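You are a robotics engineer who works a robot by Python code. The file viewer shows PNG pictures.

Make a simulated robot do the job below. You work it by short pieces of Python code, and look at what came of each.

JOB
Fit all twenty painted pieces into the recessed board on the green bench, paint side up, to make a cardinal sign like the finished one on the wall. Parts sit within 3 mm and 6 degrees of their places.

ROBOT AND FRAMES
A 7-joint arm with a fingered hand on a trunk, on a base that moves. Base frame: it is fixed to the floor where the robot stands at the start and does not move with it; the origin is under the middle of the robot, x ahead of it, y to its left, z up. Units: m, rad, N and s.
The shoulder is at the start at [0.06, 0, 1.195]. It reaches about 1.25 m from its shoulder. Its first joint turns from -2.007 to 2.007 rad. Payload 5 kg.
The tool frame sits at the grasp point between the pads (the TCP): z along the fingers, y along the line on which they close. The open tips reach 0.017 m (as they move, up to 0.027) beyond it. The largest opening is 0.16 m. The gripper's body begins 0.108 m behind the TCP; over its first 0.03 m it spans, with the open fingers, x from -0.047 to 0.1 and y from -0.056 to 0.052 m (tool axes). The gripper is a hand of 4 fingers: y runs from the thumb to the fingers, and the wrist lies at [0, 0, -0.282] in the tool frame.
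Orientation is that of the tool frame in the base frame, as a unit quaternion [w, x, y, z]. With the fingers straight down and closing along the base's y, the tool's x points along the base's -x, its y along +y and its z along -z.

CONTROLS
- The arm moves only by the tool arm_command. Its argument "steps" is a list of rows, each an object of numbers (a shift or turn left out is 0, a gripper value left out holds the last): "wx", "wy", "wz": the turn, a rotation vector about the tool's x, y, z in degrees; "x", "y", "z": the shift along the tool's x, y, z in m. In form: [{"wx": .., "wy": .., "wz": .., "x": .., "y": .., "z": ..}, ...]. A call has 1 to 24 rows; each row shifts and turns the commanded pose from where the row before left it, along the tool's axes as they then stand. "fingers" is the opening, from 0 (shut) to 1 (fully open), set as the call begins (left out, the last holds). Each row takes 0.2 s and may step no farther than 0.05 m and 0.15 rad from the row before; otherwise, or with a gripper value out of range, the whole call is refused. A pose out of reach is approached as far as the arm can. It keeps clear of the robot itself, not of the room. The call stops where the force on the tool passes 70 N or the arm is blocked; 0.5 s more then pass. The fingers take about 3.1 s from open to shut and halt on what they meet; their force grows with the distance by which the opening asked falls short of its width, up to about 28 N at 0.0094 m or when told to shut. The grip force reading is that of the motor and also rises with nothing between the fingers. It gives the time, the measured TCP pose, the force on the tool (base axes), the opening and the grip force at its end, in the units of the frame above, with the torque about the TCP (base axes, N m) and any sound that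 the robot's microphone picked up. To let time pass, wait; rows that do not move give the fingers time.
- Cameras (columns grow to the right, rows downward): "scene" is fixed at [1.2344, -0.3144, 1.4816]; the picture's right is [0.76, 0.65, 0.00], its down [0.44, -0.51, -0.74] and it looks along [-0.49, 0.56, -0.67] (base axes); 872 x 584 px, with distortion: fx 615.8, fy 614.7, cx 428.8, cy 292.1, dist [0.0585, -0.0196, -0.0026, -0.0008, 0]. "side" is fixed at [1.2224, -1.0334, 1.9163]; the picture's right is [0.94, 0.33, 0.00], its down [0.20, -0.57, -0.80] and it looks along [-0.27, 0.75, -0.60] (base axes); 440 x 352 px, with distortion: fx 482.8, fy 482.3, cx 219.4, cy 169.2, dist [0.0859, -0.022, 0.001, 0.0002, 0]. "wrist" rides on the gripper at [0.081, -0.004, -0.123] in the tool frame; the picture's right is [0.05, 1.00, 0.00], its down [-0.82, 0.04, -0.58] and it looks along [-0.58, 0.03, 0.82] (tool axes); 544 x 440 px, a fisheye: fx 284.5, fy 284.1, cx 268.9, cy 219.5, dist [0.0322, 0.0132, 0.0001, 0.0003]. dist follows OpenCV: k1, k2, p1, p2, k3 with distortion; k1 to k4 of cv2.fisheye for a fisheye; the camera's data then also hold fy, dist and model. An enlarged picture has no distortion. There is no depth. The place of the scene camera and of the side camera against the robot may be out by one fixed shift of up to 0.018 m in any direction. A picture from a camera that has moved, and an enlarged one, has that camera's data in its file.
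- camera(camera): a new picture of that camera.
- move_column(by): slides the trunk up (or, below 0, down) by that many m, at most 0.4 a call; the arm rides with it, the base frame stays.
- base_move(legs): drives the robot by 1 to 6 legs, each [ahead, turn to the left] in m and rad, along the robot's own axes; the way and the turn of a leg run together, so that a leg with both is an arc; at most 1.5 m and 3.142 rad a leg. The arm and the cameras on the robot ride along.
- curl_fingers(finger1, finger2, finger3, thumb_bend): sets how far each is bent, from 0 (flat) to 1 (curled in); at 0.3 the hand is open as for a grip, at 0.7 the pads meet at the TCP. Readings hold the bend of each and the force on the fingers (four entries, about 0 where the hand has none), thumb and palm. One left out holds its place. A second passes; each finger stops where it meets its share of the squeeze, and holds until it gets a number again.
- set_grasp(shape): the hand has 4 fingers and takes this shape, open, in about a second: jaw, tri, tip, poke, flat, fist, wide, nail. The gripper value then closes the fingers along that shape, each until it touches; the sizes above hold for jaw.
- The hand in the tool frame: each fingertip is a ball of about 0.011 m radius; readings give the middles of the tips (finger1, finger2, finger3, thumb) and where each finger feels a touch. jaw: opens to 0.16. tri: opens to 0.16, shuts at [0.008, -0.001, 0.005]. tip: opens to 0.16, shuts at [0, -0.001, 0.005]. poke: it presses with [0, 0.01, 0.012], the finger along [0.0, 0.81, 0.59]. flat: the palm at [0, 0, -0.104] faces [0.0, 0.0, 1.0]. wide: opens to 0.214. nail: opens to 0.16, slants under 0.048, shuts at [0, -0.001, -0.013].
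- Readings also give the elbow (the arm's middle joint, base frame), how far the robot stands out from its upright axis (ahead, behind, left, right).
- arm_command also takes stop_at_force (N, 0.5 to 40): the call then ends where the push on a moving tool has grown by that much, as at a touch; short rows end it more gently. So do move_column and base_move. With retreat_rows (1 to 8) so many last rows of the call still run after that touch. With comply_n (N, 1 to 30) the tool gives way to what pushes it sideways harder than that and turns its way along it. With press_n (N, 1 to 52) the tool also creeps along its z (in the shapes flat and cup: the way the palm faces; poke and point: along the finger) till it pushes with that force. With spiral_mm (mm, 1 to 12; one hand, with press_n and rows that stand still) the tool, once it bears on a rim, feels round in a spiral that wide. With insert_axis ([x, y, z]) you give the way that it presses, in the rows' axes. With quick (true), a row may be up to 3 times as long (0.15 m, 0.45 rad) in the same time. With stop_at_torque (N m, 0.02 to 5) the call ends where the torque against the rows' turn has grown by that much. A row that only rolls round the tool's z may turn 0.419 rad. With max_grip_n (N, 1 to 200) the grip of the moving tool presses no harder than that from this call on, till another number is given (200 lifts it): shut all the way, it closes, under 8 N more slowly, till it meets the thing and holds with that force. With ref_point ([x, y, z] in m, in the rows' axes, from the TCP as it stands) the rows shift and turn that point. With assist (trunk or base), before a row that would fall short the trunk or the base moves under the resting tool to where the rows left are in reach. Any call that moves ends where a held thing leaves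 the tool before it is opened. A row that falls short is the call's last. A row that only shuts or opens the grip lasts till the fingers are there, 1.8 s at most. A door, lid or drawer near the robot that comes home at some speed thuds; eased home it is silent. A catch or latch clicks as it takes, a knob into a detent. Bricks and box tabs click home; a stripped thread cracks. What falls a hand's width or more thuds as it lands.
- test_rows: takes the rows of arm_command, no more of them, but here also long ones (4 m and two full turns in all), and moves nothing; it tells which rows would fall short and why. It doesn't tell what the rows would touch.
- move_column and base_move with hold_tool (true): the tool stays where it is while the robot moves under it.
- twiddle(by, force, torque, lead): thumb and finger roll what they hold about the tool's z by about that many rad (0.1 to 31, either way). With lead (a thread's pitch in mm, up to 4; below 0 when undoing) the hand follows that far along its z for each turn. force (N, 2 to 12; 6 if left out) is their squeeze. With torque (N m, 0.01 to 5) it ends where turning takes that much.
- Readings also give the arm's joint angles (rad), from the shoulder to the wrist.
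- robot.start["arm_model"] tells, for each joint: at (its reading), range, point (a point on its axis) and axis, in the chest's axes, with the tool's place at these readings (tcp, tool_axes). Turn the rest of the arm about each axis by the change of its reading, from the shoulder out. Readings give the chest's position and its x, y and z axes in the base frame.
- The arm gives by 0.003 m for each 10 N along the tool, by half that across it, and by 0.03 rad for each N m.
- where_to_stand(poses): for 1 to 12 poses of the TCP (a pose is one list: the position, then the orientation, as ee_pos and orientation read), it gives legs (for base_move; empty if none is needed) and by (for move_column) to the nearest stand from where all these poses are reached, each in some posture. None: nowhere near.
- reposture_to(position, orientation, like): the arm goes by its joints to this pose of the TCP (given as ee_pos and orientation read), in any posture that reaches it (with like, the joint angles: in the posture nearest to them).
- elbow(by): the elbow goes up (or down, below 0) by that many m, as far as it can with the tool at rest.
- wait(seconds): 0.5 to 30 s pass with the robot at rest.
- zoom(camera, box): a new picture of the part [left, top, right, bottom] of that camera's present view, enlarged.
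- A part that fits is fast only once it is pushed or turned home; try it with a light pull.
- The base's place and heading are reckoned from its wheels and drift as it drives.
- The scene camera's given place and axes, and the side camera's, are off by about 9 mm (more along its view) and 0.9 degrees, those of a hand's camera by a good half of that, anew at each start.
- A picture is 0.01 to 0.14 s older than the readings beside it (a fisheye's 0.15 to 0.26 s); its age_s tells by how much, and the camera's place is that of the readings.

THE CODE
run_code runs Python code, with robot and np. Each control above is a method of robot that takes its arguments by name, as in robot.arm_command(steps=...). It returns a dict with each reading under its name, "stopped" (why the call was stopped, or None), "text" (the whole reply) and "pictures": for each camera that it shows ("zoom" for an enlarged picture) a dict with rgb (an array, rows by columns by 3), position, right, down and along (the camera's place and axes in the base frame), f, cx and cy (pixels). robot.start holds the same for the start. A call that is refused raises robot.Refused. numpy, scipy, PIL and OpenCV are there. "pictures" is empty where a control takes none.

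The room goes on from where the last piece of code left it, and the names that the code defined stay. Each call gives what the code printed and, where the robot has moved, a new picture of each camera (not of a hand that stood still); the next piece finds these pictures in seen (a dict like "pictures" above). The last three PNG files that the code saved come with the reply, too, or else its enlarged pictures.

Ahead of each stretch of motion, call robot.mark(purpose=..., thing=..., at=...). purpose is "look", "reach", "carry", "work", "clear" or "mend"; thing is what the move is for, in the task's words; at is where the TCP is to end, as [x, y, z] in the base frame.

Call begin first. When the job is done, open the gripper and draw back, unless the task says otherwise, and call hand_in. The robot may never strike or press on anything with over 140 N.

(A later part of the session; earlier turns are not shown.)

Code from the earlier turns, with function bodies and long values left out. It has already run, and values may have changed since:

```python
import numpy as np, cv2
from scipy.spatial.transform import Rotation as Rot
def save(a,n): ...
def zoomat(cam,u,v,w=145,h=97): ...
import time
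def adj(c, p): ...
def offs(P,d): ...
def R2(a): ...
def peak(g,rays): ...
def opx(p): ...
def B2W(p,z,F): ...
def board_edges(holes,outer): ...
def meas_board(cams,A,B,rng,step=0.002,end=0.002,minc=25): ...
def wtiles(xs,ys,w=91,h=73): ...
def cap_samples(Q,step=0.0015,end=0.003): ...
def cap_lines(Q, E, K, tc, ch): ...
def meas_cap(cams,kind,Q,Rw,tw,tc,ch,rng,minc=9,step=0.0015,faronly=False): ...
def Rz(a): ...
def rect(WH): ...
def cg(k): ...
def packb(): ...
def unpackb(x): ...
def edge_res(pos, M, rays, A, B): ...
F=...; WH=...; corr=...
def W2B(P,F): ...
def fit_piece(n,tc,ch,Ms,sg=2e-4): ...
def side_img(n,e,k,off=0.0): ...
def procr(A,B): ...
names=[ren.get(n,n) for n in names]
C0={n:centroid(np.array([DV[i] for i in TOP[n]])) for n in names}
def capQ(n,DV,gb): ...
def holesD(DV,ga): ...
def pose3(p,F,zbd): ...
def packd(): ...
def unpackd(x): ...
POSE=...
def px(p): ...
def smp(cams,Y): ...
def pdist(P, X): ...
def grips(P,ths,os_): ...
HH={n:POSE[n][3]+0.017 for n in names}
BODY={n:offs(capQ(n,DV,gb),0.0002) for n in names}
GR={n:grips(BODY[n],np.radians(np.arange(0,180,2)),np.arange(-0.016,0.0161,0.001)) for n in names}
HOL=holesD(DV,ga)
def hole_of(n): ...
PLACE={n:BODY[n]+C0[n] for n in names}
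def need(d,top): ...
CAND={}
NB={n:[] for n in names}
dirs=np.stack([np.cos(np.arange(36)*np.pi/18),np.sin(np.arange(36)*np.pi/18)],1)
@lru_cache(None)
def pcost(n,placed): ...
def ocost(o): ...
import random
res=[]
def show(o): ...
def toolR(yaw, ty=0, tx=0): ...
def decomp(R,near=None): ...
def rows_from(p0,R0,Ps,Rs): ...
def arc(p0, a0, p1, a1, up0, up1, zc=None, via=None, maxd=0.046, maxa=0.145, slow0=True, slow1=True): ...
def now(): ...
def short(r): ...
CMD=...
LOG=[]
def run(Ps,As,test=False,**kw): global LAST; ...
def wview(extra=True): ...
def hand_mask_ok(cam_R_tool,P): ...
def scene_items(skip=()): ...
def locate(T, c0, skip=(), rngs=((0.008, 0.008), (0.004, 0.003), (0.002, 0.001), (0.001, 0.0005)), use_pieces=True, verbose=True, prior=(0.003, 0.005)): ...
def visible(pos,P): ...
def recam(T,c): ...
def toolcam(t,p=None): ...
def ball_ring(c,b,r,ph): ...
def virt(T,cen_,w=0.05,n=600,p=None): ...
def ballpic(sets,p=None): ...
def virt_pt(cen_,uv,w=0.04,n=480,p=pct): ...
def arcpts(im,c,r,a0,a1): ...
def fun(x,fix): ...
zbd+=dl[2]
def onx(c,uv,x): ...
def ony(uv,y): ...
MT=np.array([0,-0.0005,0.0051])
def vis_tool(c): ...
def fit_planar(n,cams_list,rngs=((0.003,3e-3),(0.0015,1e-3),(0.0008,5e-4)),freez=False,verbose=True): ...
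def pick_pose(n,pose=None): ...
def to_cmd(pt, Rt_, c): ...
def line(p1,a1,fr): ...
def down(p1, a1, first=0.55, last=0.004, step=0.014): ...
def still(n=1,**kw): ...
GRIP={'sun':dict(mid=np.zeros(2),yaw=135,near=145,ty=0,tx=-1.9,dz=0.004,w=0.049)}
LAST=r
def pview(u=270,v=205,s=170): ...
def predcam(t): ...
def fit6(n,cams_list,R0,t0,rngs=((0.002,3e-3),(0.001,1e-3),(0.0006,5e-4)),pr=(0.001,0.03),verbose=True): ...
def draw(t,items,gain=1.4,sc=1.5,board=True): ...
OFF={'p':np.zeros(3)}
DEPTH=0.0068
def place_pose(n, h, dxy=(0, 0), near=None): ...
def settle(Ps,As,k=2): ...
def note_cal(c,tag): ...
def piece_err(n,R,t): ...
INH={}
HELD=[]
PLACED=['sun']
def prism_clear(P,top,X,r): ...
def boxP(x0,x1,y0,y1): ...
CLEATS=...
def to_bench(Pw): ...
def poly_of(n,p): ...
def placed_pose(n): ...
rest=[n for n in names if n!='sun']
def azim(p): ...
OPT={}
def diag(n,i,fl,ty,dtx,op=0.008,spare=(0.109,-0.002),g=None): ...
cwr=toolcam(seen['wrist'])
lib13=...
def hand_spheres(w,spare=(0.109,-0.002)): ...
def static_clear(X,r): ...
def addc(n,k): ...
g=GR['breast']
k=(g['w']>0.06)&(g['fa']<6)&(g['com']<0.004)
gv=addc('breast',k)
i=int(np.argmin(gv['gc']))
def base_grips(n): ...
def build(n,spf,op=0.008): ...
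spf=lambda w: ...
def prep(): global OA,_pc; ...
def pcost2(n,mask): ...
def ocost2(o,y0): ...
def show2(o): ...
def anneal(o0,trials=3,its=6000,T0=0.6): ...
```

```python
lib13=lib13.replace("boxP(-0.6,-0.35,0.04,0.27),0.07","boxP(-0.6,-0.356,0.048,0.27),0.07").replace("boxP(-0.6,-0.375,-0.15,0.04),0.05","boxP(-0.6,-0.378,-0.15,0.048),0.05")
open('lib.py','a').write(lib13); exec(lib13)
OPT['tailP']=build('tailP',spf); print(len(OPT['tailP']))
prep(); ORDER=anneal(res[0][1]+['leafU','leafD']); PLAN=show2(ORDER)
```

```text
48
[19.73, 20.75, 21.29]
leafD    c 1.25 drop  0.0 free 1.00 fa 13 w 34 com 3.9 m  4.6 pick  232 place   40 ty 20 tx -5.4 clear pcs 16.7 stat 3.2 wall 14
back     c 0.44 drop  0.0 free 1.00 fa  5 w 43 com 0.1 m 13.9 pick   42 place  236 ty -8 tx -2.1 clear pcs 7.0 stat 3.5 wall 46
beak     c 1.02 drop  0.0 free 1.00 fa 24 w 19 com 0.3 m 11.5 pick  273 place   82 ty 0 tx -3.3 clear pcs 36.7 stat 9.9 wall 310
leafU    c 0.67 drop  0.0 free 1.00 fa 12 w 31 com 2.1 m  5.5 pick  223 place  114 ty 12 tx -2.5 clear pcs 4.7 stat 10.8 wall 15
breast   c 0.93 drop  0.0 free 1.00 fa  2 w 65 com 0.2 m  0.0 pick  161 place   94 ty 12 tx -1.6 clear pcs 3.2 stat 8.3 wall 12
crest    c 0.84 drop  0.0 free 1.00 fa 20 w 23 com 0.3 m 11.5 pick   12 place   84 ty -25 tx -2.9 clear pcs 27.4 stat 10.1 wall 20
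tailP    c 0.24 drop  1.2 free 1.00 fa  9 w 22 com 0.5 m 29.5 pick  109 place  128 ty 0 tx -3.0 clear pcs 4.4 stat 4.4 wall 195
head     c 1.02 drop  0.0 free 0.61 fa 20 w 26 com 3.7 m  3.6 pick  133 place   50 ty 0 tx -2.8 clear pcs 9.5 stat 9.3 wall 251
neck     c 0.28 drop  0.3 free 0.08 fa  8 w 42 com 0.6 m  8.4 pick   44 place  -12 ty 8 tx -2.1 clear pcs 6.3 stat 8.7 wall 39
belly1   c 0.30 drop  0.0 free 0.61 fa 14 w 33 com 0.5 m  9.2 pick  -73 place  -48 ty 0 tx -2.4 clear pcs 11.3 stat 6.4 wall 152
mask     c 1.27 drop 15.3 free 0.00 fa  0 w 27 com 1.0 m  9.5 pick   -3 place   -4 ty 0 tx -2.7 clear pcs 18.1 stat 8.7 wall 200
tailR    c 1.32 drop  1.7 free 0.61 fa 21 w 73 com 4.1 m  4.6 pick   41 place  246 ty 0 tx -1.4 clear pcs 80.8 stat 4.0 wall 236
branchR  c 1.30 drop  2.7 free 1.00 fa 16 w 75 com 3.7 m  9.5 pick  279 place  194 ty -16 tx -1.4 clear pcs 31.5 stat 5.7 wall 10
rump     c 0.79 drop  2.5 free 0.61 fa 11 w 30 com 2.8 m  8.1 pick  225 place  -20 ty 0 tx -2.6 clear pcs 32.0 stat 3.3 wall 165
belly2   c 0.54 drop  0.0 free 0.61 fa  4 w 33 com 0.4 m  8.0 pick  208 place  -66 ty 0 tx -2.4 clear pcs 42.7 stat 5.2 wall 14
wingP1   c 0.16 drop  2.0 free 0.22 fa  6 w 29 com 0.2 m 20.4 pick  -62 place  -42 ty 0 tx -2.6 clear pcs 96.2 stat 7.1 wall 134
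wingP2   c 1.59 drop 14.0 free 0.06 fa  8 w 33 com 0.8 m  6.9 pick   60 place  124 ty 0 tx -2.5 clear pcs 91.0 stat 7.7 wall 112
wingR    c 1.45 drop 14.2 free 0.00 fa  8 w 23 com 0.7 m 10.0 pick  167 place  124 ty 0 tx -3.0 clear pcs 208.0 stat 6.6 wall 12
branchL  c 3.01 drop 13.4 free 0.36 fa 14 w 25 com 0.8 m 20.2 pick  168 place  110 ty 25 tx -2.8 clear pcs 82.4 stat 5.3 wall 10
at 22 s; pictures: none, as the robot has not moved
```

```python
t0=time.time()
ORDER=anneal(ORDER,trials=6,its=30000,T0=0.7); PLAN=show2(ORDER); print(time.time()-t0)
for n in ('branchL','branchR'):
    for o in OPT[n]: print(n,round(o['ypick']),round(o['yplace']),o['ty'],round(o['tx'],1),round(o['c'],2),round(o['l0']*1000,1),[(names[j],round(v*1000,1)) for j,v in enumerate(o['cp']) if v<0.003],[(names[j],round(v*1000,1)) for j,v in enumerate(o['lq']) if v>0.003])
```

```text
[19.69, 19.73, 19.73, 19.73, 19.73, 19.73]
leafU    c 0.67 drop  0.0 free 1.00 fa 12 w 31 com 2.1 m  5.5 pick  223 place  114 ty 12 tx -2.5 clear pcs 4.7 stat 10.8 wall 15
breast   c 0.93 drop  0.0 free 1.00 fa  2 w 65 com 0.2 m  0.0 pick  161 place   94 ty 12 tx -1.6 clear pcs 3.2 stat 8.3 wall 12
tailP    c 0.24 drop  1.2 free 1.00 fa  9 w 22 com 0.5 m 29.5 pick  109 place  128 ty 0 tx -3.0 clear pcs 4.4 stat 4.4 wall 195
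leafD    c 1.25 drop  0.0 free 1.00 fa 13 w 34 com 3.9 m  4.6 pick  232 place   40 ty 20 tx -5.4 clear pcs 16.7 stat 3.2 wall 14
crest    c 0.84 drop  0.0 free 1.00 fa 20 w 23 com 0.3 m 11.5 pick   12 place   84 ty -25 tx -2.9 clear pcs 27.4 stat 10.1 wall 20
head     c 1.02 drop  0.0 free 0.61 fa 20 w 26 com 3.7 m  3.6 pick  133 place   50 ty 0 tx -2.8 clear pcs 9.5 stat 9.3 wall 251
back     c 0.44 drop  0.0 free 1.00 fa  5 w 43 com 0.1 m 13.9 pick   42 place  236 ty -8 tx -2.1 clear pcs 7.0 stat 3.5 wall 46
beak     c 1.02 drop  0.0 free 1.00 fa 24 w 19 com 0.3 m 11.5 pick  273 place   82 ty 0 tx -3.3 clear pcs 79.3 stat 9.9 wall 310
neck     c 0.28 drop  0.3 free 0.08 fa  8 w 42 com 0.6 m  8.4 pick   44 place  -12 ty 8 tx -2.1 clear pcs 6.3 stat 8.7 wall 39
belly1   c 0.30 drop  0.0 free 0.61 fa 14 w 33 com 0.5 m  9.2 pick  -73 place  -48 ty 0 tx -2.4 clear pcs 11.3 stat 6.4 wall 152
mask     c 1.27 drop 15.3 free 0.00 fa  0 w 27 com 1.0 m  9.5 pick   -3 place   -4 ty 0 tx -2.7 clear pcs 18.1 stat 8.7 wall 200
tailR    c 1.32 drop  1.7 free 0.61 fa 21 w 73 com 4.1 m  4.6 pick   41 place  246 ty 0 tx -1.4 clear pcs 80.8 stat 4.0 wall 236
branchR  c 1.30 drop  2.7 free 1.00 fa 16 w 75 com 3.7 m  9.5 pick  279 place  194 ty -16 tx -1.4 clear pcs 31.5 stat 5.7 wall 10
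rump     c 0.79 drop  2.5 free 0.61 fa 11 w 30 com 2.8 m  8.1 pick  225 place  -20 ty 0 tx -2.6 clear pcs 32.0 stat 3.3 wall 165
belly2   c 0.54 drop  0.0 free 0.61 fa  4 w 33 com 0.4 m  8.0 pick  208 place  -66 ty 0 tx -2.4 clear pcs 42.7 stat 5.2 wall 14
wingP1   c 0.16 drop  2.0 free 0.22 fa  6 w 29 com 0.2 m 20.4 pick  -62 place  -42 ty 0 tx -2.6 clear pcs 96.2 stat 7.1 wall 134
wingP2   c 1.59 drop 14.0 free 0.06 fa  8 w 33 com 0.8 m  6.9 pick   60 place  124 ty 0 tx -2.5 clear pcs 91.0 stat 7.7 wall 112
wingR    c 1.45 drop 14.2 free 0.00 fa  8 w 23 com 0.7 m 10.0 pick  167 place  124 ty 0 tx -3.0 clear pcs 208.0 stat 6.6 wall 12
branchL  c 3.01 drop 13.4 free 0.36 fa 14 w 25 com 0.8 m 20.2 pick  168 place  110 ty 25 tx -2.8 clear pcs 82.4 stat 5.3 wall 10
27.882128477096558
branchL 168 110 20 -2.8 0.88 1.9 [('belly2', np.float64(-9.0))] [('belly2', np.float64(13.5)), ('belly1', np.float64(5.8))]
branchL 168 110 20 -5.8 1.11 4.7 [('belly2', np.float64(-4.4))] [('belly2', np.float64(13.5)), ('belly1', np.float64(5.6))]
branchL 168 110 25 -2.8 0.79 2.0 [('belly2', np.float64(-11.0))] [('belly2', np.float64(13.4)), ('belly1', np.float64(6.0))]
branchL 168 110 25 -5.8 1.03 4.7 [('belly2', np.float64(-7.1))] [('belly2', np.float64(13.4)), ('belly1', np.float64(5.8))]
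branchL 168 110 20 -2.8 0.81 1.9 [('belly2', np.float64(-9.0))] [('belly2', np.float64(13.5))]
branchL 168 110 20 -5.8 1.04 4.7 [('belly2', np.float64(-4.4))] [('belly2', np.float64(13.5))]
branchL 168 110 25 -2.8 0.74 2.0 [('belly2', np.float64(-11.0))] [('belly2', np.float64(13.4))]
branchL 168 110 25 -5.8 0.99 4.7 [('belly2', np.float64(-7.1))] [('belly2', np.float64(13.4))]
branchR 279 194 0 -1.4 1.24 1.5 [('back', np.float64(0.4))] [('belly2', np.float64(6.4)), ('branchL', np.float64(13.4))]
branchR 279 194 -16 -1.4 1.19 1.5 [] [('belly2', np.float64(7.0)), ('branchL', np.float64(13.4)), ('wingR', np.float64(8.4)), ('rump', np.float64(5.3))]
branchR 279 194 -20 -1.4 1.2 1.5 [] [('belly2', np.float64(9.2)), ('branchL', np.float64(13.3)), ('wingR', np.float64(10.7)), ('tailR', np.float64(5.0)), ('rump', np.float64(7.6))]
branchR 279 194 -25 -1.4 1.28 1.6 [] [('belly2', np.float64(12.0)), ('branchL', np.float64(13.3)), ('wingR', np.float64(13.5)), ('tailR', np.float64(7.9)), ('rump', np.float64(10.5))]
branchR 15 -70 -25 -2.7 1.16 1.7 [] [('leafD', np.float64(17.9)), ('belly1', np.float64(11.3))]
at 22 s; pictures: none, as the robot has not moved
```

```python
lib13=lib13.replace("cl=np.minimum(cl,prism_clear(boxP(-0.6,-0.356,0.048,0.27),0.07,Xl,rl));","cl=np.minimum(cl,prism_clear(boxP(-0.6,-0.356,0.048,0.27),0.025,Xl,rl)); cl=np.minimum(cl,prism_clear(boxP(-0.6,-0.375,0.048,0.27),0.05,Xl,rl)); cl=np.minimum(cl,prism_clear(boxP(-0.6,-0.395,0.048,0.27),0.09,Xl,rl));")
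open('lib.py','a').write(lib13); exec(lib13)
import inspect
src_build=r'''
def build(n,spf,op=0.008,tys=None):
    g=CAND[n]; out=[]; nearwall=POSE[n][1]>0.19
    for i in base_grips(n):
        w=g['w'][i]; mid=(g['b1'][i]+g['b2'][i])/2; tx0=-np.degrees(0.0024/(w+0.0235)); sp=spf(w)
        Sp=np.vstack([hand_spheres(w,sp),hand_spheres(w+op,(0.12,-0.01))[:24]]); Sq=np.vstack([hand_spheres(w,sp),hand_spheres(w+0.005)[:24]])
        for fl in (0,180):
            yaw=np.degrees(g['th'][i])+fl; ypick=yaw+np.degrees(POSE[n][2]); az=azim(POSE[n]); rel=(ypick-az+172)%360-172
            az2=azim(C0[n]); rel2=(yaw-az2+172)%360-172
            if rel<-152 or rel>178 or rel2<-152 or rel2>178: continue
            for ty in (tys or ((0,8,12,16,20,25,-12,-16,-20,-25,-30,-35) if nearwall else (0,8,-8))):
                for dtx in (0,-3):
                    tx=tx0+dtx; dz=0.002+abs(np.radians(dtx))*(w+0.0235)/2
                    Rp_=toolR(ypick,ty,tx); M=B2W(POSE[n][:2]+R2(POSE[n][2])@mid,zbd+POSE[n][3]-dz,F)
                    X=to_bench(M+(Sp[:,:3]-MT)@Rp_.T); c,cw=static_clear(X,Sp[:,3])
                    if c.min()<0.001 or cw.min()<0.006: continue
                    Rq=toolR(yaw,ty,tx); M2=B2W(C0[n]+mid,zbd-DEPTH+HH[n]-dz,F); X2=to_bench(M2+(Sq[:,:3]-MT)@Rq.T); c2_,cw2=static_clear(X2,Sq[:,3])
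                    if cw2.min()<0.01: continue
                    lo=X[:,2]<0.06; lo2=X2[:,2]<0.07
                    cp=np.array([prism_clear(poly_of(m,POSE[m]),POSE[m][3]+0.017,X[lo],Sp[lo,3]).min() if m!=n else 1 for m in names])
                    cq=np.array([prism_clear(PLACE[m],HH[m]+0.0102,X[lo],Sp[lo,3]).min() if m!=n else 1 for m in names])
                    def lift(P,top):
                        d=np.maximum(pdist(P,X2[lo2,:2])[0],0); r_=Sq[lo2,3]+0.0007; return np.max(np.where(d<r_,top+np.sqrt(np.maximum(r_*r_-d*d,0))-X2[lo2,2],0))
                    lq=np.array([lift(PLACE[m],HH[m]+0.0102) if m!=n else 0 for m in names]); lp=np.array([lift(poly_of(m,POSE[m]),POSE[m][3]+0.017) if m!=n else 0 for m in names])
                    out.append(dict(i=i,w=w,mid=mid,yaw=yaw,ty=ty,tx=tx,dz=dz,ypick=az+rel,yplace=az2+rel2,rel=rel,rel2=rel2,l0=max(0,0.0005-c2_.min()),cs=c.min(),cw=cw.min(),cp=cp,cq=cq,lq=np.maximum(lq,0),lp=np.maximum(lp,0),
                        c=g['gc'][i]+0.008*abs(ty)+0.05*abs(dtx)+0.5*np.exp(-(cw.min()-0.006)/0.004)+0.5*np.exp(-(c.min()-0.001)/0.001)+0.0015*abs(az+rel-az2-rel2)+0.3*(max(rel,rel2)>168)+0.1*(min(rel,rel2)<-135)))
    return out
'''
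exec(src_build)
for n in ('branchL','branchR','belly2','crest','wingP2','back'): OPT[n]=build(n,spf)
prep(); ORDER=anneal(ORDER,trials=6,its=30000,T0=0.7); PLAN=show2(ORDER)
```

```text
[17.66, 17.66, 17.67, 17.68, 17.72, 18.2]
rump     c 0.79 drop  2.5 free 1.00 fa 11 w 30 com 2.8 m  8.1 pick  225 place  -20 ty 0 tx -2.6 clear pcs 7.2 stat 3.3 wall 165
branchL  c 0.74 drop  0.0 free 1.00 fa  7 w 25 com 2.9 m 19.9 pick  -16 place  -74 ty -35 tx -2.8 clear pcs 5.8 stat 2.5 wall 21
belly2   c 0.87 drop  2.6 free 0.61 fa 12 w 36 com 3.2 m  7.9 pick  154 place  240 ty 20 tx -2.3 clear pcs 11.2 stat 5.1 wall 11
beak     c 1.02 drop  0.0 free 1.00 fa 24 w 19 com 0.3 m 11.5 pick  273 place   82 ty 0 tx -3.3 clear pcs 36.7 stat 9.9 wall 310
back     c 0.33 drop  0.0 free 1.00 fa  5 w 43 com 0.1 m 13.9 pick   42 place  236 ty 0 tx -2.1 clear pcs 24.5 stat 7.5 wall 45
leafU    c 0.67 drop  0.0 free 1.00 fa 12 w 31 com 2.1 m  5.5 pick  223 place  114 ty 12 tx -2.5 clear pcs 4.7 stat 10.8 wall 15
breast   c 0.80 drop  0.0 free 1.00 fa  2 w 65 com 0.2 m  0.0 pick  161 place   94 ty 20 tx -1.6 clear pcs 21.0 stat 8.3 wall 17
tailR    c 0.42 drop  1.7 free 0.61 fa  8 w 24 com 0.2 m 28.8 pick  117 place  -38 ty 0 tx -2.9 clear pcs 7.3 stat 3.9 wall 221
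belly1   c 0.30 drop  0.0 free 0.22 fa 14 w 33 com 0.5 m  9.2 pick  -73 place  -48 ty 0 tx -2.4 clear pcs 11.3 stat 6.4 wall 152
branchR  c 0.44 drop  1.6 free 0.61 fa  5 w 26 com 0.3 m 32.8 pick    9 place  -76 ty -12 tx -2.8 clear pcs 97.3 stat 5.7 wall 20
wingP1   c 0.16 drop  2.0 free 0.22 fa  6 w 29 com 0.2 m 20.4 pick  -62 place  -42 ty 0 tx -2.6 clear pcs 29.9 stat 7.1 wall 134
wingP2   c 1.59 drop 14.0 free 0.06 fa  8 w 33 com 0.8 m  6.9 pick   60 place  124 ty 0 tx -2.5 clear pcs 37.4 stat 7.7 wall 112
wingR    c 1.45 drop 14.2 free 0.00 fa  8 w 23 com 0.7 m 10.0 pick  167 place  124 ty 0 tx -3.0 clear pcs 33.8 stat 6.6 wall 12
leafD    c 1.25 drop  0.0 free 1.00 fa 13 w 34 com 3.9 m  4.6 pick  232 place   40 ty 20 tx -5.4 clear pcs 16.7 stat 3.2 wall 14
crest    c 0.84 drop  0.0 free 1.00 fa 20 w 23 com 0.3 m 11.5 pick   12 place   84 ty -25 tx -2.9 clear pcs 27.4 stat 10.1 wall 20
tailP    c 2.30 drop 14.9 free 0.25 fa  9 w 22 com 0.5 m 29.5 pick  109 place  128 ty 0 tx -3.0 clear pcs 134.5 stat 4.4 wall 195
head     c 1.02 drop  0.0 free 0.61 fa 20 w 26 com 3.7 m  3.6 pick  133 place   50 ty 0 tx -2.8 clear pcs 9.5 stat 9.3 wall 251
neck     c 0.27 drop  0.3 free 0.08 fa  8 w 42 com 0.6 m  8.4 pick   44 place  -12 ty 8 tx -2.1 clear pcs 112.4 stat 8.7 wall 39
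mask     c 1.27 drop 15.3 free 0.00 fa  0 w 27 com 1.0 m  9.5 pick   -3 place   -4 ty 0 tx -2.7 clear pcs 201.6 stat 8.7 wall 200
at 22 s; pictures: none, as the robot has not moved
```

```python
lib14=r'''
def arc(p0,a0,p1,a1,up0,up1,zc,via=(0,0),win=(0,1),maxd=0.046,maxa=0.147):
    p0=np.array(p0,float);p1=np.array(p1,float);a0=np.array(a0,float);a1=np.array(a1,float); ez=np.array([0,0,1.])
    q0=p0+up0*ez; q1=p1+up1*ez; s=np.linspace(0,1,400)[:,None]; eY=Rz(F[2])[:,1]
    c0=q0+0.08*(q1-q0)-via[0]*eY; c1=q1+0.05*(q0-q1)-via[1]*eY; c0[2]=max(zc,q0[2]); c1[2]=max(zc,q1[2])
    P=(1-s)**3*q0+3*s*(1-s)**2*c0+3*s*s*(1-s)*c1+s**3*q1
    h=np.clip((s-win[0])/(win[1]-win[0]),0,1); h=0.6*h+0.4*h*h*(3-2*h); A=a0+h*(a1-a0)
    l=np.linspace(0,1,30)[:,None]
    P=np.vstack([p0+l*(q0-p0),P,q1+l*(p1-q1)]); A=np.vstack([np.repeat([a0],30,0),A,np.repeat([a1],30,0)])
    dl=np.linalg.norm(np.diff(P,axis=0),axis=1); Rs=Rot.from_matrix([toolR(*a) for a in A]); da=(Rs[:-1].inv()*Rs[1:]).magnitude()
    S=np.concatenate([[0],np.cumsum(dl)])[:-1]; lim=np.minimum(np.minimum(maxd,0.010+0.7*S),0.004+0.6*(dl.sum()-S))
    T=np.concatenate([[0],np.cumsum(np.maximum(dl/lim,da/maxa)+1e-9)]); n=int(np.ceil(T[-1])); t=np.linspace(0,T[-1],n+1)[1:]
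    return np.stack([np.interp(t,T,P[:,i]) for i in range(3)],1),np.stack([np.interp(t,T,A[:,i]) for i in range(3)],1)
def path_clear(Ps,As,w,held=None,skip=(),w2=None):
    # least clearance of hand (and held piece) from pieces, board and wall on the way
    P=np.vstack([CMD['p'],Ps]); A=np.vstack([CMD['a'],As]); t=np.linspace(0,len(P)-1,2*len(P)-1); i=np.arange(len(P))
    P=np.stack([np.interp(t,i,P[:,k]) for k in range(3)],1)+OFF['p']; A=np.stack([np.interp(t,i,A[:,k]) for k in range(3)],1)
    S=hand_spheres(w)
    if w2: S=np.vstack([S,hand_spheres(w2)[:24]])
    if held:
        Rh,th=INH[held]; B=BODY[held]; B=np.vstack([B,(B+np.roll(B,1,0))/2]); S=np.vstack([S,np.c_[np.c_[B,np.full(len(B),-HH[held])]@Rh.T+th,np.zeros(len(B))]])
    lo=[];wl=[]
    for p,a in zip(P,A):
        X=to_bench(p+S[:,:3]@toolR(*a).T); c,cw=static_clear(X,S[:,3]); k=X[:,2]-S[:,3]<0.06; m=c.min()
        if k.any():
            for n in names:
                if n!=held and n not in skip and np.linalg.norm(X[k,:2]-POSE[n][:2],axis=1).min()<0.08: m=min(m,prism_clear(poly_of(n,POSE[n]),POSE[n][3]+0.017,X[k],S[k,3]).min())
        lo.append(m); wl.append(cw.min())
    far=(np.linalg.norm((P-P[0])[:,:2],axis=1)>0.003)&(np.linalg.norm((P-P[-1])[:,:2],axis=1)>0.003)
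    return (np.array(lo)[far].min() if far.any() else 1),np.min(wl),min(wl[0],wl[-1])
def plan_arc(p1,a1,up0,up1,w,held=None,w2=None):
    d=np.linalg.norm((p1-CMD['p'])[:2]); zc=max(CMD['p'][2]+up0,p1[2]+up1)+min(0.035,0.012+0.08*d); best=None
    for dz in (0,0.02):
        for via,win in [((0,0),(0,1)),((0.05,0),(0.15,1)),((0,0.05),(0,0.85)),((0.1,0),(0.25,1)),((0,0.1),(0,0.75)),((0.08,0.08),(0.2,0.8)),((0.16,0),(0.3,1)),((0,0.16),(0,0.7))]:
            Ps,As=arc(CMD['p'],CMD['a'],p1,a1,up0,up1,zc+dz,via,win); lo,wl,we=path_clear(Ps,As,w,held,w2=w2)
            sc=min(lo-0.005,wl-min(0.02,we-0.002))
            if best is None or sc>best[0]: best=(sc,Ps,As,lo,wl,via,dz)
            if sc>=0: break
        if best[0]>=0: break
    print('path rows',len(best[1]),'clear low %.1f wall %.1f'%(best[3]*1000,best[4]*1000),best[5:]); assert best[0]>-0.003
    return best[1],best[2]
def mark(purpose,n,p): robot.mark(purpose=purpose,thing=LABEL[n],at=[round(float(v),4) for v in p])
def look(tag,skip=(),pv=True):
    global TT,PV,CV
    TT=wview(); PV=pview() if pv else None
    CV,_=locate(TT+([PV] if pv else []),predcam(TT[0]),skip=skip); note_cal(CV,tag); return CV
def set_grip(n,q,**kw):
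    GRIP[n]=dict(q,near=q['ypick']); GRIP[n].update(kw)
def approach(n,op=0.008,hov=0.022,test=False):
    g=GRIP[n]; pt,at=pick_pose(n); p1=pt-OFF['p']+[0,0,hov]
    Ps,As=plan_arc(p1,at,0,0.008,g['w']+op,w2=LAST['grip_width'])
    if test: return run(Ps,As,test=True)
    mark('reach',n,pt-OFF['p']); run(*settle(Ps,As),fingers=(g['w']+op)/0.16)
    look(n+' hover',skip=(n,)); POSE[n]=fit_planar(n,[recam([PV]+TT,CV)])
    save(draw(recam([PV],CV)[0],[(n,*pose3(POSE[n],F,zbd))],sc=1.5),'a.png')
def grasp(n,squeeze=0.008,force=6,shift=(0,0,0)):
    global HELD
    g=GRIP[n]; pt,at=pick_pose(n); pt=pt+toolR(at[0])@np.array(shift); p1,a1=to_cmd(pt,toolR(*at),CV); print('step mm',((p1-CMD['p'])*1000).round(1))
    r=run(*down(p1,a1,first=0.35,last=0.003,step=0.007),stop_at_force=5)
    if r['stopped']: return False
    r=still(2,fingers=(g['w']-squeeze)/0.16,max_grip_n=force); print('bend',r['bend'],r['fingertips'],r.get('touch'))
    look(n+' grip',skip=(n,)); cams=[recam([PV]+TT,CV)]; POSE[n]=fit_planar(n,cams,rngs=((0.005,5e-3),(0.003,3e-3),(0.0015,1e-3),(0.0008,5e-4))); pv,Rv=vis_tool(CV)
    Rp,tp=fit6(n,cams,*pose3(POSE[n],F,zbd),pr=(0.003,0.003,0.001,0.004,0.004,0.1)); INH[n]=(Rv.T@Rp,Rv.T@(tp-pv)); HELD=[n]
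    tips=np.array(r['fingertips']); B=(pv+tips[[1,3]]@Rv.T-tp)@Rp; print('balls in piece frame mm',(B*1000).round(1))
    save(draw(recam([PV],CV)[0],[(n,Rp,tp)],sc=1.5),'a.png'); return True
def measure_held(n,tag):
    look(n+' '+tag); pv,Rv=vis_tool(CV)
    Rp,tp=fit6(n,[recam([PV]+TT,CV)],Rv@INH[n][0],pv+Rv@INH[n][1],pr=(0.0005,0.01)); piece_err(n,Rp,tp); INH[n]=(Rv.T@Rp,Rv.T@(tp-pv))
    save(draw(recam([PV],CV)[0],[(n,Rp,tp)]+[(m,*pose3(POSE[m],F,zbd)) for m in PLACED if np.linalg.norm(C0[m]-C0[n])<0.07],sc=1.5),'a.png')
def hover_h(n):
    tops=[HH[m] for m in PLACED if pdist(PLACE[m],PLACE[n])[0].min()<0.004 or pdist(PLACE[n],PLACE[m])[0].min()<0.004]
    return max(tops+[DEPTH])+0.006
def carry(n,h=None,test=False):
    g=GRIP[n]; h=h or hover_h(n); pt,Rt_=place_pose(n,h); p1=pt-OFF['p']; a1=decomp(Rt_,g['yplace'])
    Ps,As=plan_arc(p1,a1,0.03,max(0.006,0.032-h),g['w'],held=n)
    if test: return run(Ps,As,test=True)
    mark('carry',n,p1-[0,0,h]); r=run(*settle(Ps,As)); measure_held(n,'over')
def min_h(n,dxy=(0,0),marg=0.0007):
    # how high the piece must stay so that the fingers, also when opened, touch nothing
    pt,Rt_=place_pose(n,0,dxy); w=LAST['grip_width']+0.002; tips=np.array(LAST['fingertips']); sp=tuple(tips[[0,2]].mean(0)[1:])
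    S=np.vstack([hand_spheres(w,sp),hand_spheres(w+0.007)[:24]]); X=to_bench(pt+S[:,:3]@Rt_.T); k=X[:,2]<0.07; X,r=X[k],S[k,3]+marg; out={}
    def lift(d,top): d=np.maximum(d,0); return float(np.max(np.where(d<r,top+np.sqrt(np.maximum(r*r-d*d,0))-X[:,2],-1)))
    out['board']=lift(np.maximum(pdist(rect(WH),X[:,:2])[0],0)+np.maximum(-np.min([pdist(P,X[:,:2])[0] for P in HOL.values()],0),0),0.017)
    out['cleat']=max(lift(pdist(P,X[:,:2])[0],0.015) for P in CLEATS)
    for m in names:
        if m!=n: out[m]=lift(pdist(poly_of(m,POSE[m]),X[:,:2])[0],POSE[m][3]+0.017)
    print('lift needed',{k:round(v*1000,1) for k,v in out.items() if v>-0.001}); return max(0,max(out.values()))
def lower(n,h=None,dxy=(0,0),stop=4):
    hm=min_h(n,dxy); h=hm if h is None else h
    pt,Rt_=place_pose(n,h,dxy); p1,a1=to_cmd(pt,Rt_,CV); print('step mm',((p1-CMD['p'])*1000).round(2),'deg',(a1-CMD['a']).round(2))
    d=CMD['p'][2]-p1[2]; r=run(*settle(*down(p1,a1,first=min(0.9,0.004/max(d,1e-4)),last=0.002,step=0.004)),stop_at_force=stop); print('mean F',r.get('mean force'))
    measure_held(n,'down'); return r
def check(n,also=()):
    cams=[recam([PV]+TT,CV)]; R0,t0=pose3(placed_pose(n),F,zbd)
    Rp,tp=fit6(n,cams,R0,t0,rngs=((0.003,3e-3),(0.0015,1e-3),(0.0008,5e-4)),pr=(0.002,0.03),verbose=True); piece_err(n,Rp,tp)
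    POSE[n]=placed_pose(n); POSE[n]=fit_planar(n,cams,rngs=((0.0012,1e-3),(0.0007,5e-4)))
    save(draw(recam([PV],CV)[0],[(m,*pose3(POSE[m],F,zbd)) for m in PLACED if np.linalg.norm(C0[m]-C0[n])<0.07],sc=1.5),'a.png')
def release(n,op=0.007,up=None,wopen=None):
    global HELD
    w=wopen or (GRIP[n]['w']+op); pv,Rv=vis_tool(CV); zb=(pv+Rv@MT)[2]-0.0135-0.0005*abs(CMD['a'][2])
    top=zbd-DEPTH+max([HH[m] for m in PLACED+[n]]); up=up or max(top+0.006-zb,0.008)
    k=max(2,int(np.ceil(up/0.009))); zs=np.r_[0,(np.arange(1,k+1)/k)**1.4*up]
    mark('clear',n,CMD['p']+[0,0,up]); r=run(*settle(CMD['p']+zs[:,None]*[0,0,1.],np.repeat([CMD['a']],len(zs),0),1),fingers=w/0.16)
    HELD=[]; PLACED.append(n); POSE[n]=placed_pose(n); look(n+' up'); check(n)
'''
open('lib.py','a').write(lib14); exec(lib14)
LABEL={'sun':'yellow sun piece','tailP':'purple tail piece','tailR':'red tail piece','rump':'red rump piece','back':'red back piece','neck':'red neck piece','head':'red head piece','crest':'red crest piece','mask':'black face piece','beak':'orange beak piece','breast':'red breast piece','wingP1':'upper purple wing piece','wingP2':'lower purple wing piece','wingR':'red wing piece','belly1':'front pink belly piece','belly2':'rear pink belly piece','branchL':'short brown branch piece','branchR':'long brown branch piece','leafU':'upper green leaf piece','leafD':'lower green leaf piece'}
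OFF['p']=np.array([-0.0012,-0.0006,-0.001])
set_grip('tailP',PLAN['tailP'],tx=-3.5,dz=0.0022)
# rise clear of the sun
up=0.025; zs=(np.arange(1,4)/3)**1.4*up
mark('clear','sun',CMD['p']+[0,0,up]); r=run(CMD['p']+zs[:,None]*[0,0,1.],np.repeat([CMD['a']],3,0))
approach('tailP'); print(LAST['bend'],LAST['fingertips'])
```

```text
t 23.0 stop None ee [0.6502, 0.3153, 0.8626] F [0.1, 1.3, -0.3] w 0.0564 gf 0.1 ff [0.0, 0.1, 0.0, 0.0, 0.0, 0.0] tips [-0.0005, 0.0388, 0.0057] [0.0001, -0.0415, 0.0042] q [-0.147, 0.665, 0.133, 2.133, -0.176, 0.321, -0.728] trunk [-0.55, 0.44]
  err mm [ 0.  -0.1 -0.1] deg [-0.04 -0.06 -0.18]
path rows 10 clear low 12.9 wall 71.4 ((0, 0), 0)
t 25.6 stop None ee [0.4145, 0.2652, 0.8446] F [-0.1, -1.2, -0.1] w 0.0296 gf 0.0 ff [0.1, 0.2, 0.0, 0.0, 0.0, 0.0] tips [-0.0002, 0.025, 0.0067] [0.0007, -0.0278, 0.0043] q [-0.73, 0.609, -0.019, 2.428, 0.126, 0.042, -0.093] trunk [-0.55, 0.44]
  err mm [ 0.6 -0.8  0.7] deg [-0.17  0.18 -0.07]
locate [ 0.1  0.3  0.3 -0.4 -4.5 -1. ] {'rump': (17, 0.41), 'wingP2': (24, 0.18), 'back': (10, 0.14), 'beak': (12, 0.43), 'board': (33, 0.21)}
tailP hover vis-cmd [-0.58 -0.42 -0.39] [-0.04  0.26 -0.  ]
tailP moved mm [ 0.17  0.2  -0.4 ] deg 0.1 edges [[17, 48, 7, 40]] res 0.14
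[0.02, 0.63, 0.02, 0.63] [[0.03, 0.1228, -0.0133], [-0.0002, 0.025, 0.0067], [-0.03, 0.1218, -0.0129], [0.0007, -0.0278, 0.0043]]
at 26 s; pictures: scene, wrist, side, a.png
```

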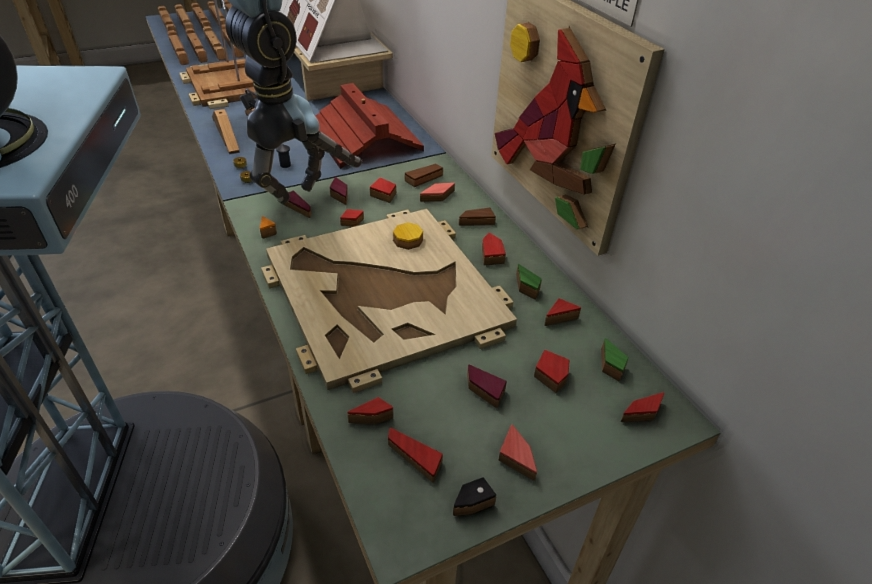

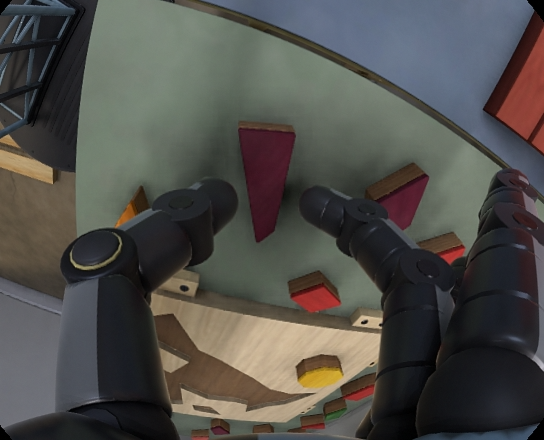

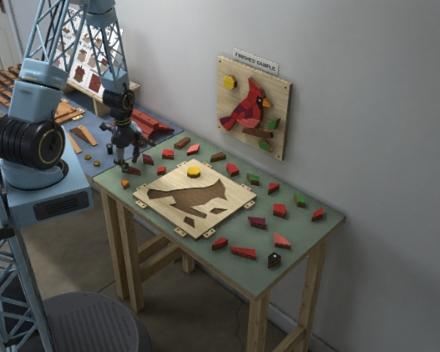

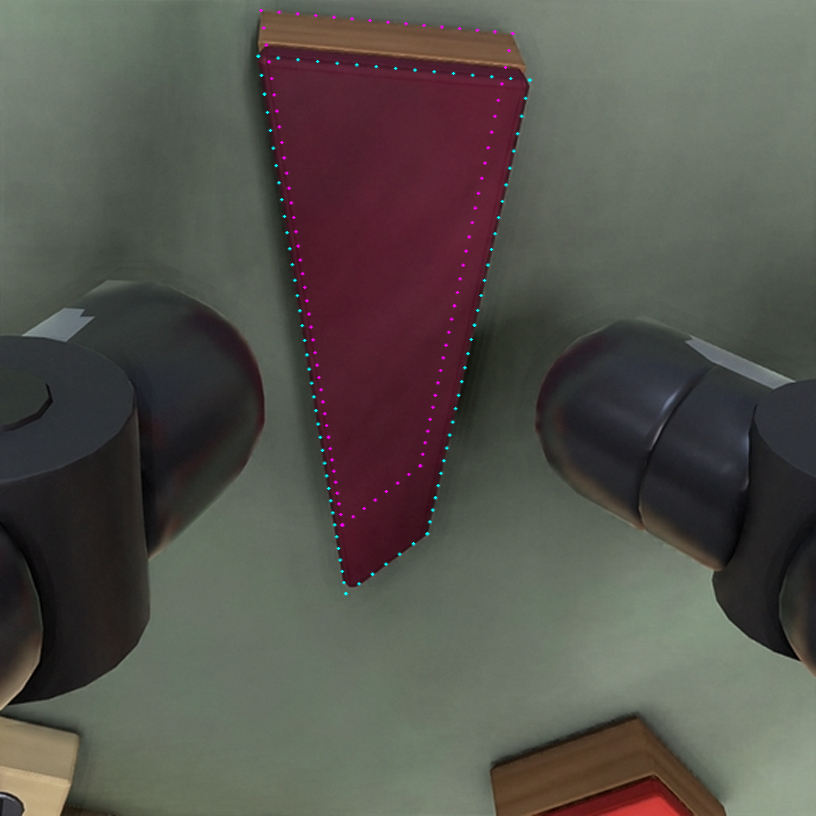

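```python
def test_pose(p,a):
    t=np.linspace(0,1,25)[1:,None]; Ps=CMD['p']+t*(p-CMD['p']); As=CMD['a']+t*(np.array(a)-CMD['a'])
    return robot.test_rows(steps=rows_from(CMD['p'],toolR(*CMD['a']),Ps,[toolR(*x) for x in As]))['text'].split('fingertips')[0].strip()
for n,q in PLAN.items():
    if n!='tailP': set_grip(n,q)
    pt,at=pick_pose(n); g=GRIP[n]; a2=[g['yplace'],g['ty'],g['tx']]; p2=B2W(C0[n]+g['mid'],zbd-DEPTH+HH[n]-g['dz'],F)-toolR(*a2)@MT
    print(n,'| pick:',test_pose(pt,at),'| place:',test_pose(p2,a2))
```

```text
rump | pick: every row is in reach | place: every row is in reach
branchL | pick: every row is in reach | place: would fall short: row 8, 9, 10, 11, 12, 13, 14, 15, 17 (row 8: joint 4 at its end (1 is at the shoulder); short by 0.003 m and 0.035 rad; another posture of the arm reaches the last pose; with assist the robot looks for a place from which the rows are in reach)
belly2 | pick: every row is in reach | place: every row is in reach
beak | pick: every row is in reach | place: every row is in reach
back | pick: every row is in reach | place: every row is in reach
leafU | pick: every row is in reach | place: every row is in reach
breast | pick: every row is in reach | place: every row is in reach
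tailR | pick: every row is in reach | place: every row is in reach
belly1 | pick: every row is in reach | place: every row is in reach
branchR | pick: every row is in reach | place: every row is in reach
wingP1 | pick: every row is in reach | place: every row is in reach
wingP2 | pick: every row is in reach | place: every row is in reach
wingR | pick: every row is in reach | place: every row is in reach
leafD | pick: every row is in reach | place: every row is in reach
crest | pick: every row is in reach | place: every row is in reach
tailP | pick: every row is in reach | place: every row is in reach
head | pick: every row is in reach | place: every row is in reach
neck | pick: every row is in reach | place: every row is in reach
mask | pick: every row is in reach | place: every row is in reach
at 26 s; pictures: scene, wrist, side
```

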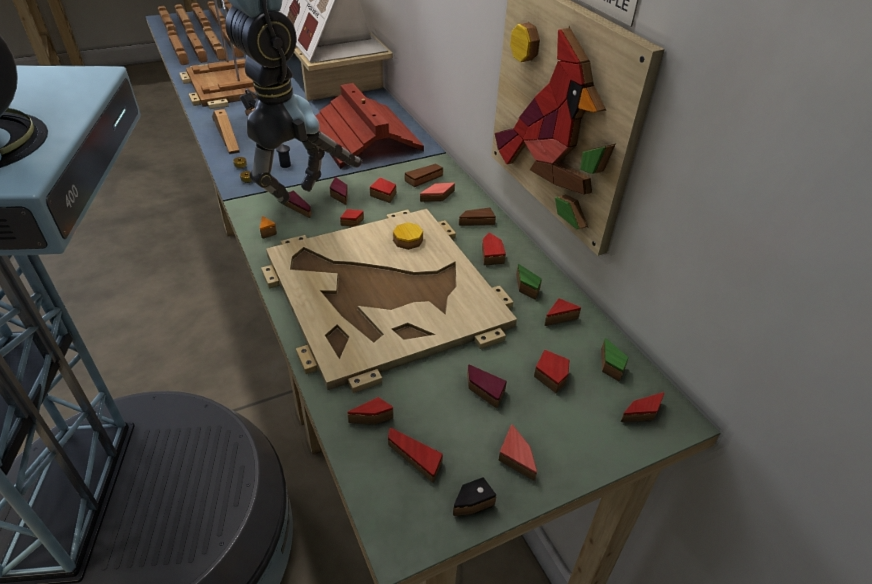

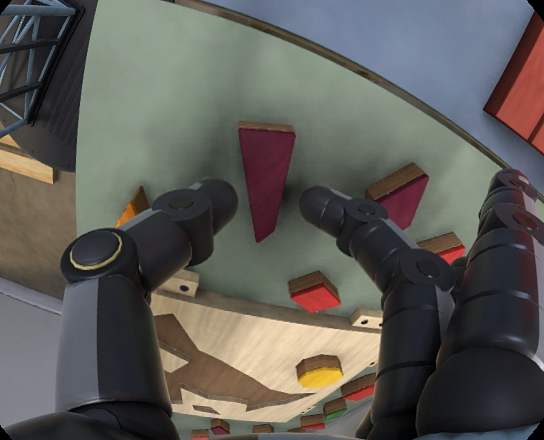

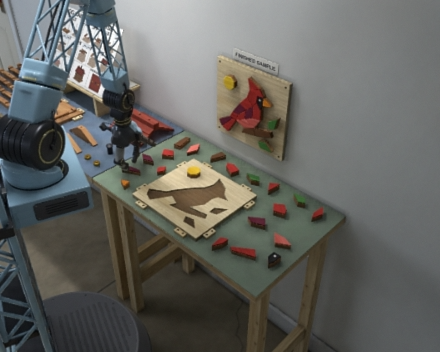

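```python
grasp('tailP')
```

```text
step mm [ -0.4  -0.1 -23. ]
t 27.0 stop None ee [0.4132, 0.265, 0.8199] F [-0.2, 0.0, 0.8] w 0.0296 gf 0.0 ff [0.0, 0.1, 0.0, 0.0, 0.7, 0.0] tips [-0.0002, 0.025, 0.0067] [0.0007, -0.0278, 0.0043] q [-0.71, 0.668, 0.002, 2.417, 0.12, -0.005, -0.098] trunk [-0.55, 0.44]
  err mm [-0.3 -0.9 -1. ] deg [ 0.03  0.1  -0.05]
t 28.3 stop None ee [0.4131, 0.2649, 0.8197] F [0.0, -0.9, -0.2] w 0.0201 gf 5.2 ff [0.1, 4.3, 0.1, 0.0, 4.3, 0.0] tips [0.0001, 0.0198, 0.006] [-0.0001, -0.022, 0.0039] q [-0.71, 0.668, 0.003, 2.417, 0.12, -0.005, -0.098] trunk [-0.55, 0.44]
  err mm [-0.4 -1.  -1.2] deg [ 0.03  0.1  -0.05]
bend [0.13, 0.66, 0.13, 0.65] [[0.0297, 0.1104, -0.0031], [0.0001, 0.0198, 0.006], [-0.03, 0.1098, -0.003], [-0.0001, -0.022, 0.0039]] [None, [0.0008, 0.0114, 0.005], None, [0.0018, -0.0118, 0.0035]]
locate [-2.4 -0.7 -1.1  2.6 -5.6  1.9] {'wingP2': (23, 0.14), 'board': (4, 0.05)}
tailP grip vis-cmd [-2.3  -0.68 -1.06] [ 0.13  0.31 -0.17]
tailP moved mm [-0.25 -0.18  0.45] deg -0.36 edges [[17, 48, 7, 40]] res 0.2
tailP fit6 mm [ 0.14  0.   -0.23] deg [ 0.19 -0.44 -0.03] edges [[25, 71, 10, 57]] res 0.2
balls in piece frame mm [[-13.1  15.4  -2.8]
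 [ 13.2 -17.2  -3.2]]
at 28 s; pictures: scene, wrist, side, a.png
```

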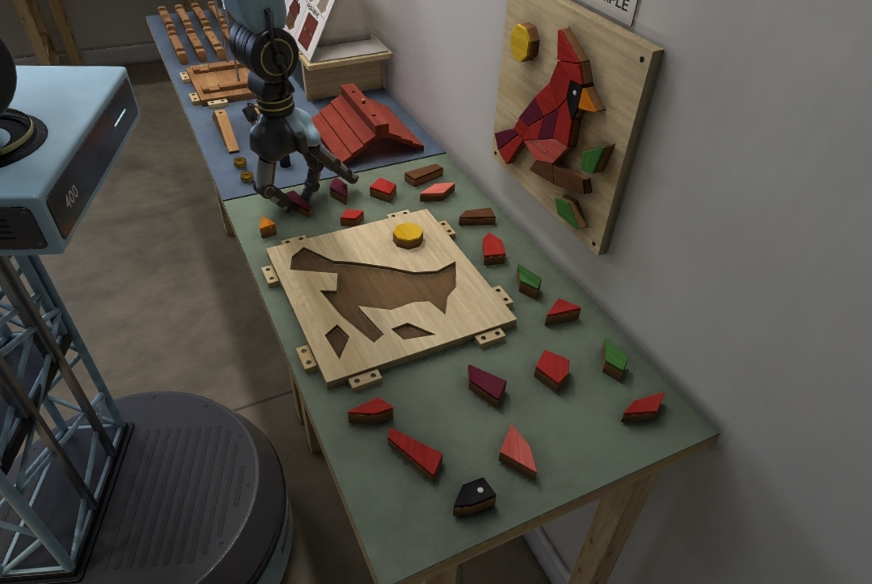

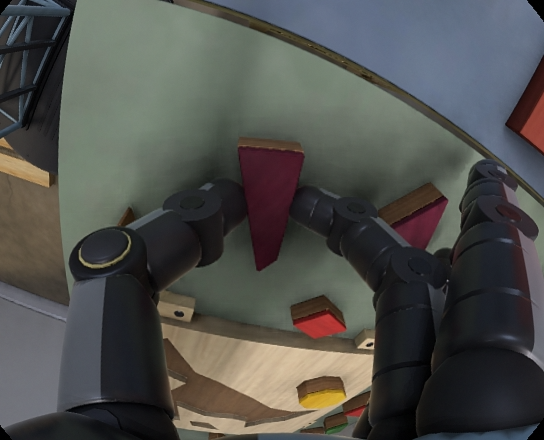

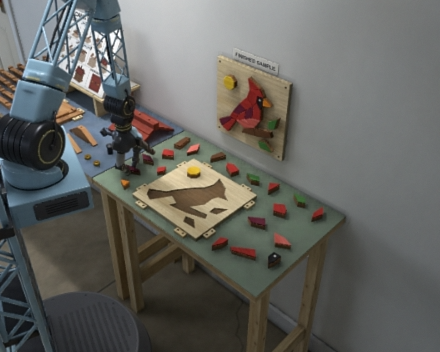

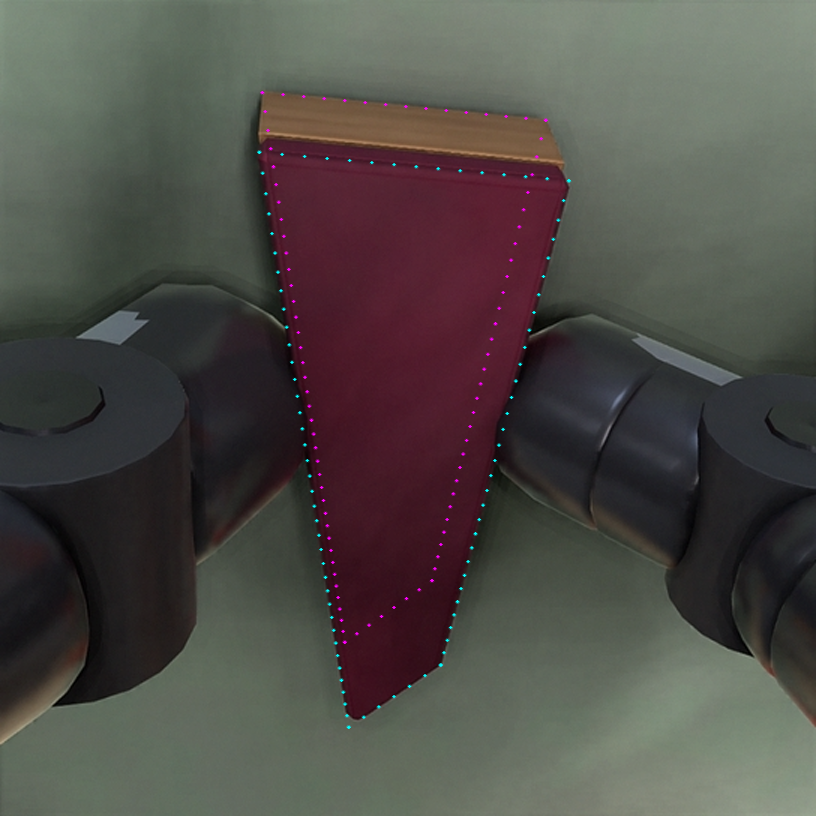

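```python
print(LOG[-2][2]['text']); print(LOG[-1][2].get('mean force'))
sz=adj(zoomat('scene',285,190,100,67),corr['S']); save(cv2.resize(np.clip(sz['rgb']*1.6,0,255).astype(np.uint8),None,fx=1.6,fy=1.6,interpolation=cv2.INTER_CUBIC),'a.png')
```

```text
t: 27.0
ee_pos: [0.4132, 0.265, 0.8199]
orientation: [0.0, 0.044, 0.999, 0.031]
ft_force: [-0.2, 0.0, 0.8]
wrist_torque: [-0.02, 0.0, 0.0]
grip_width: 0.0296
gripper_force: 0.0
shape: tip
bend: [0.02, 0.63, 0.03, 0.63]
finger forces: [0.0, 0.1, 0.0, 0.0, 0.7, 0.0]
fingertips: [[0.0303, 0.1217, -0.0129], [-0.0002, 0.025, 0.0067], [-0.03, 0.1218, -0.0129], [0.0007, -0.0278, 0.0043]]
touch: [-, -, -, [-0.0029, -0.0307, 0.019]]
joint angles: [-0.71, 0.668, 0.002, 2.417, 0.12, -0.005, -0.098]
elbow: [0.4087, 0.1822, 1.5595]
joints allow a turn about the tool's z of: [5.76, -5.76]
trunk travel left (down, up): [-0.55, 0.44]
robot x, y, heading: [0.3439, -0.2074, 0.797]
stands out: [0.516, 0.31, 0.399, 0.35]
chest position: [0.3433, -0.2068, 1.1947]
chest axes: [[0.7009, 0.7133, -0.0001], [-0.7133, 0.7009, -0.0002], [0.0, 0.0002, 1.0]]
[0.25, 0.07, 0.2]
at 28 s; pictures: a.png
```

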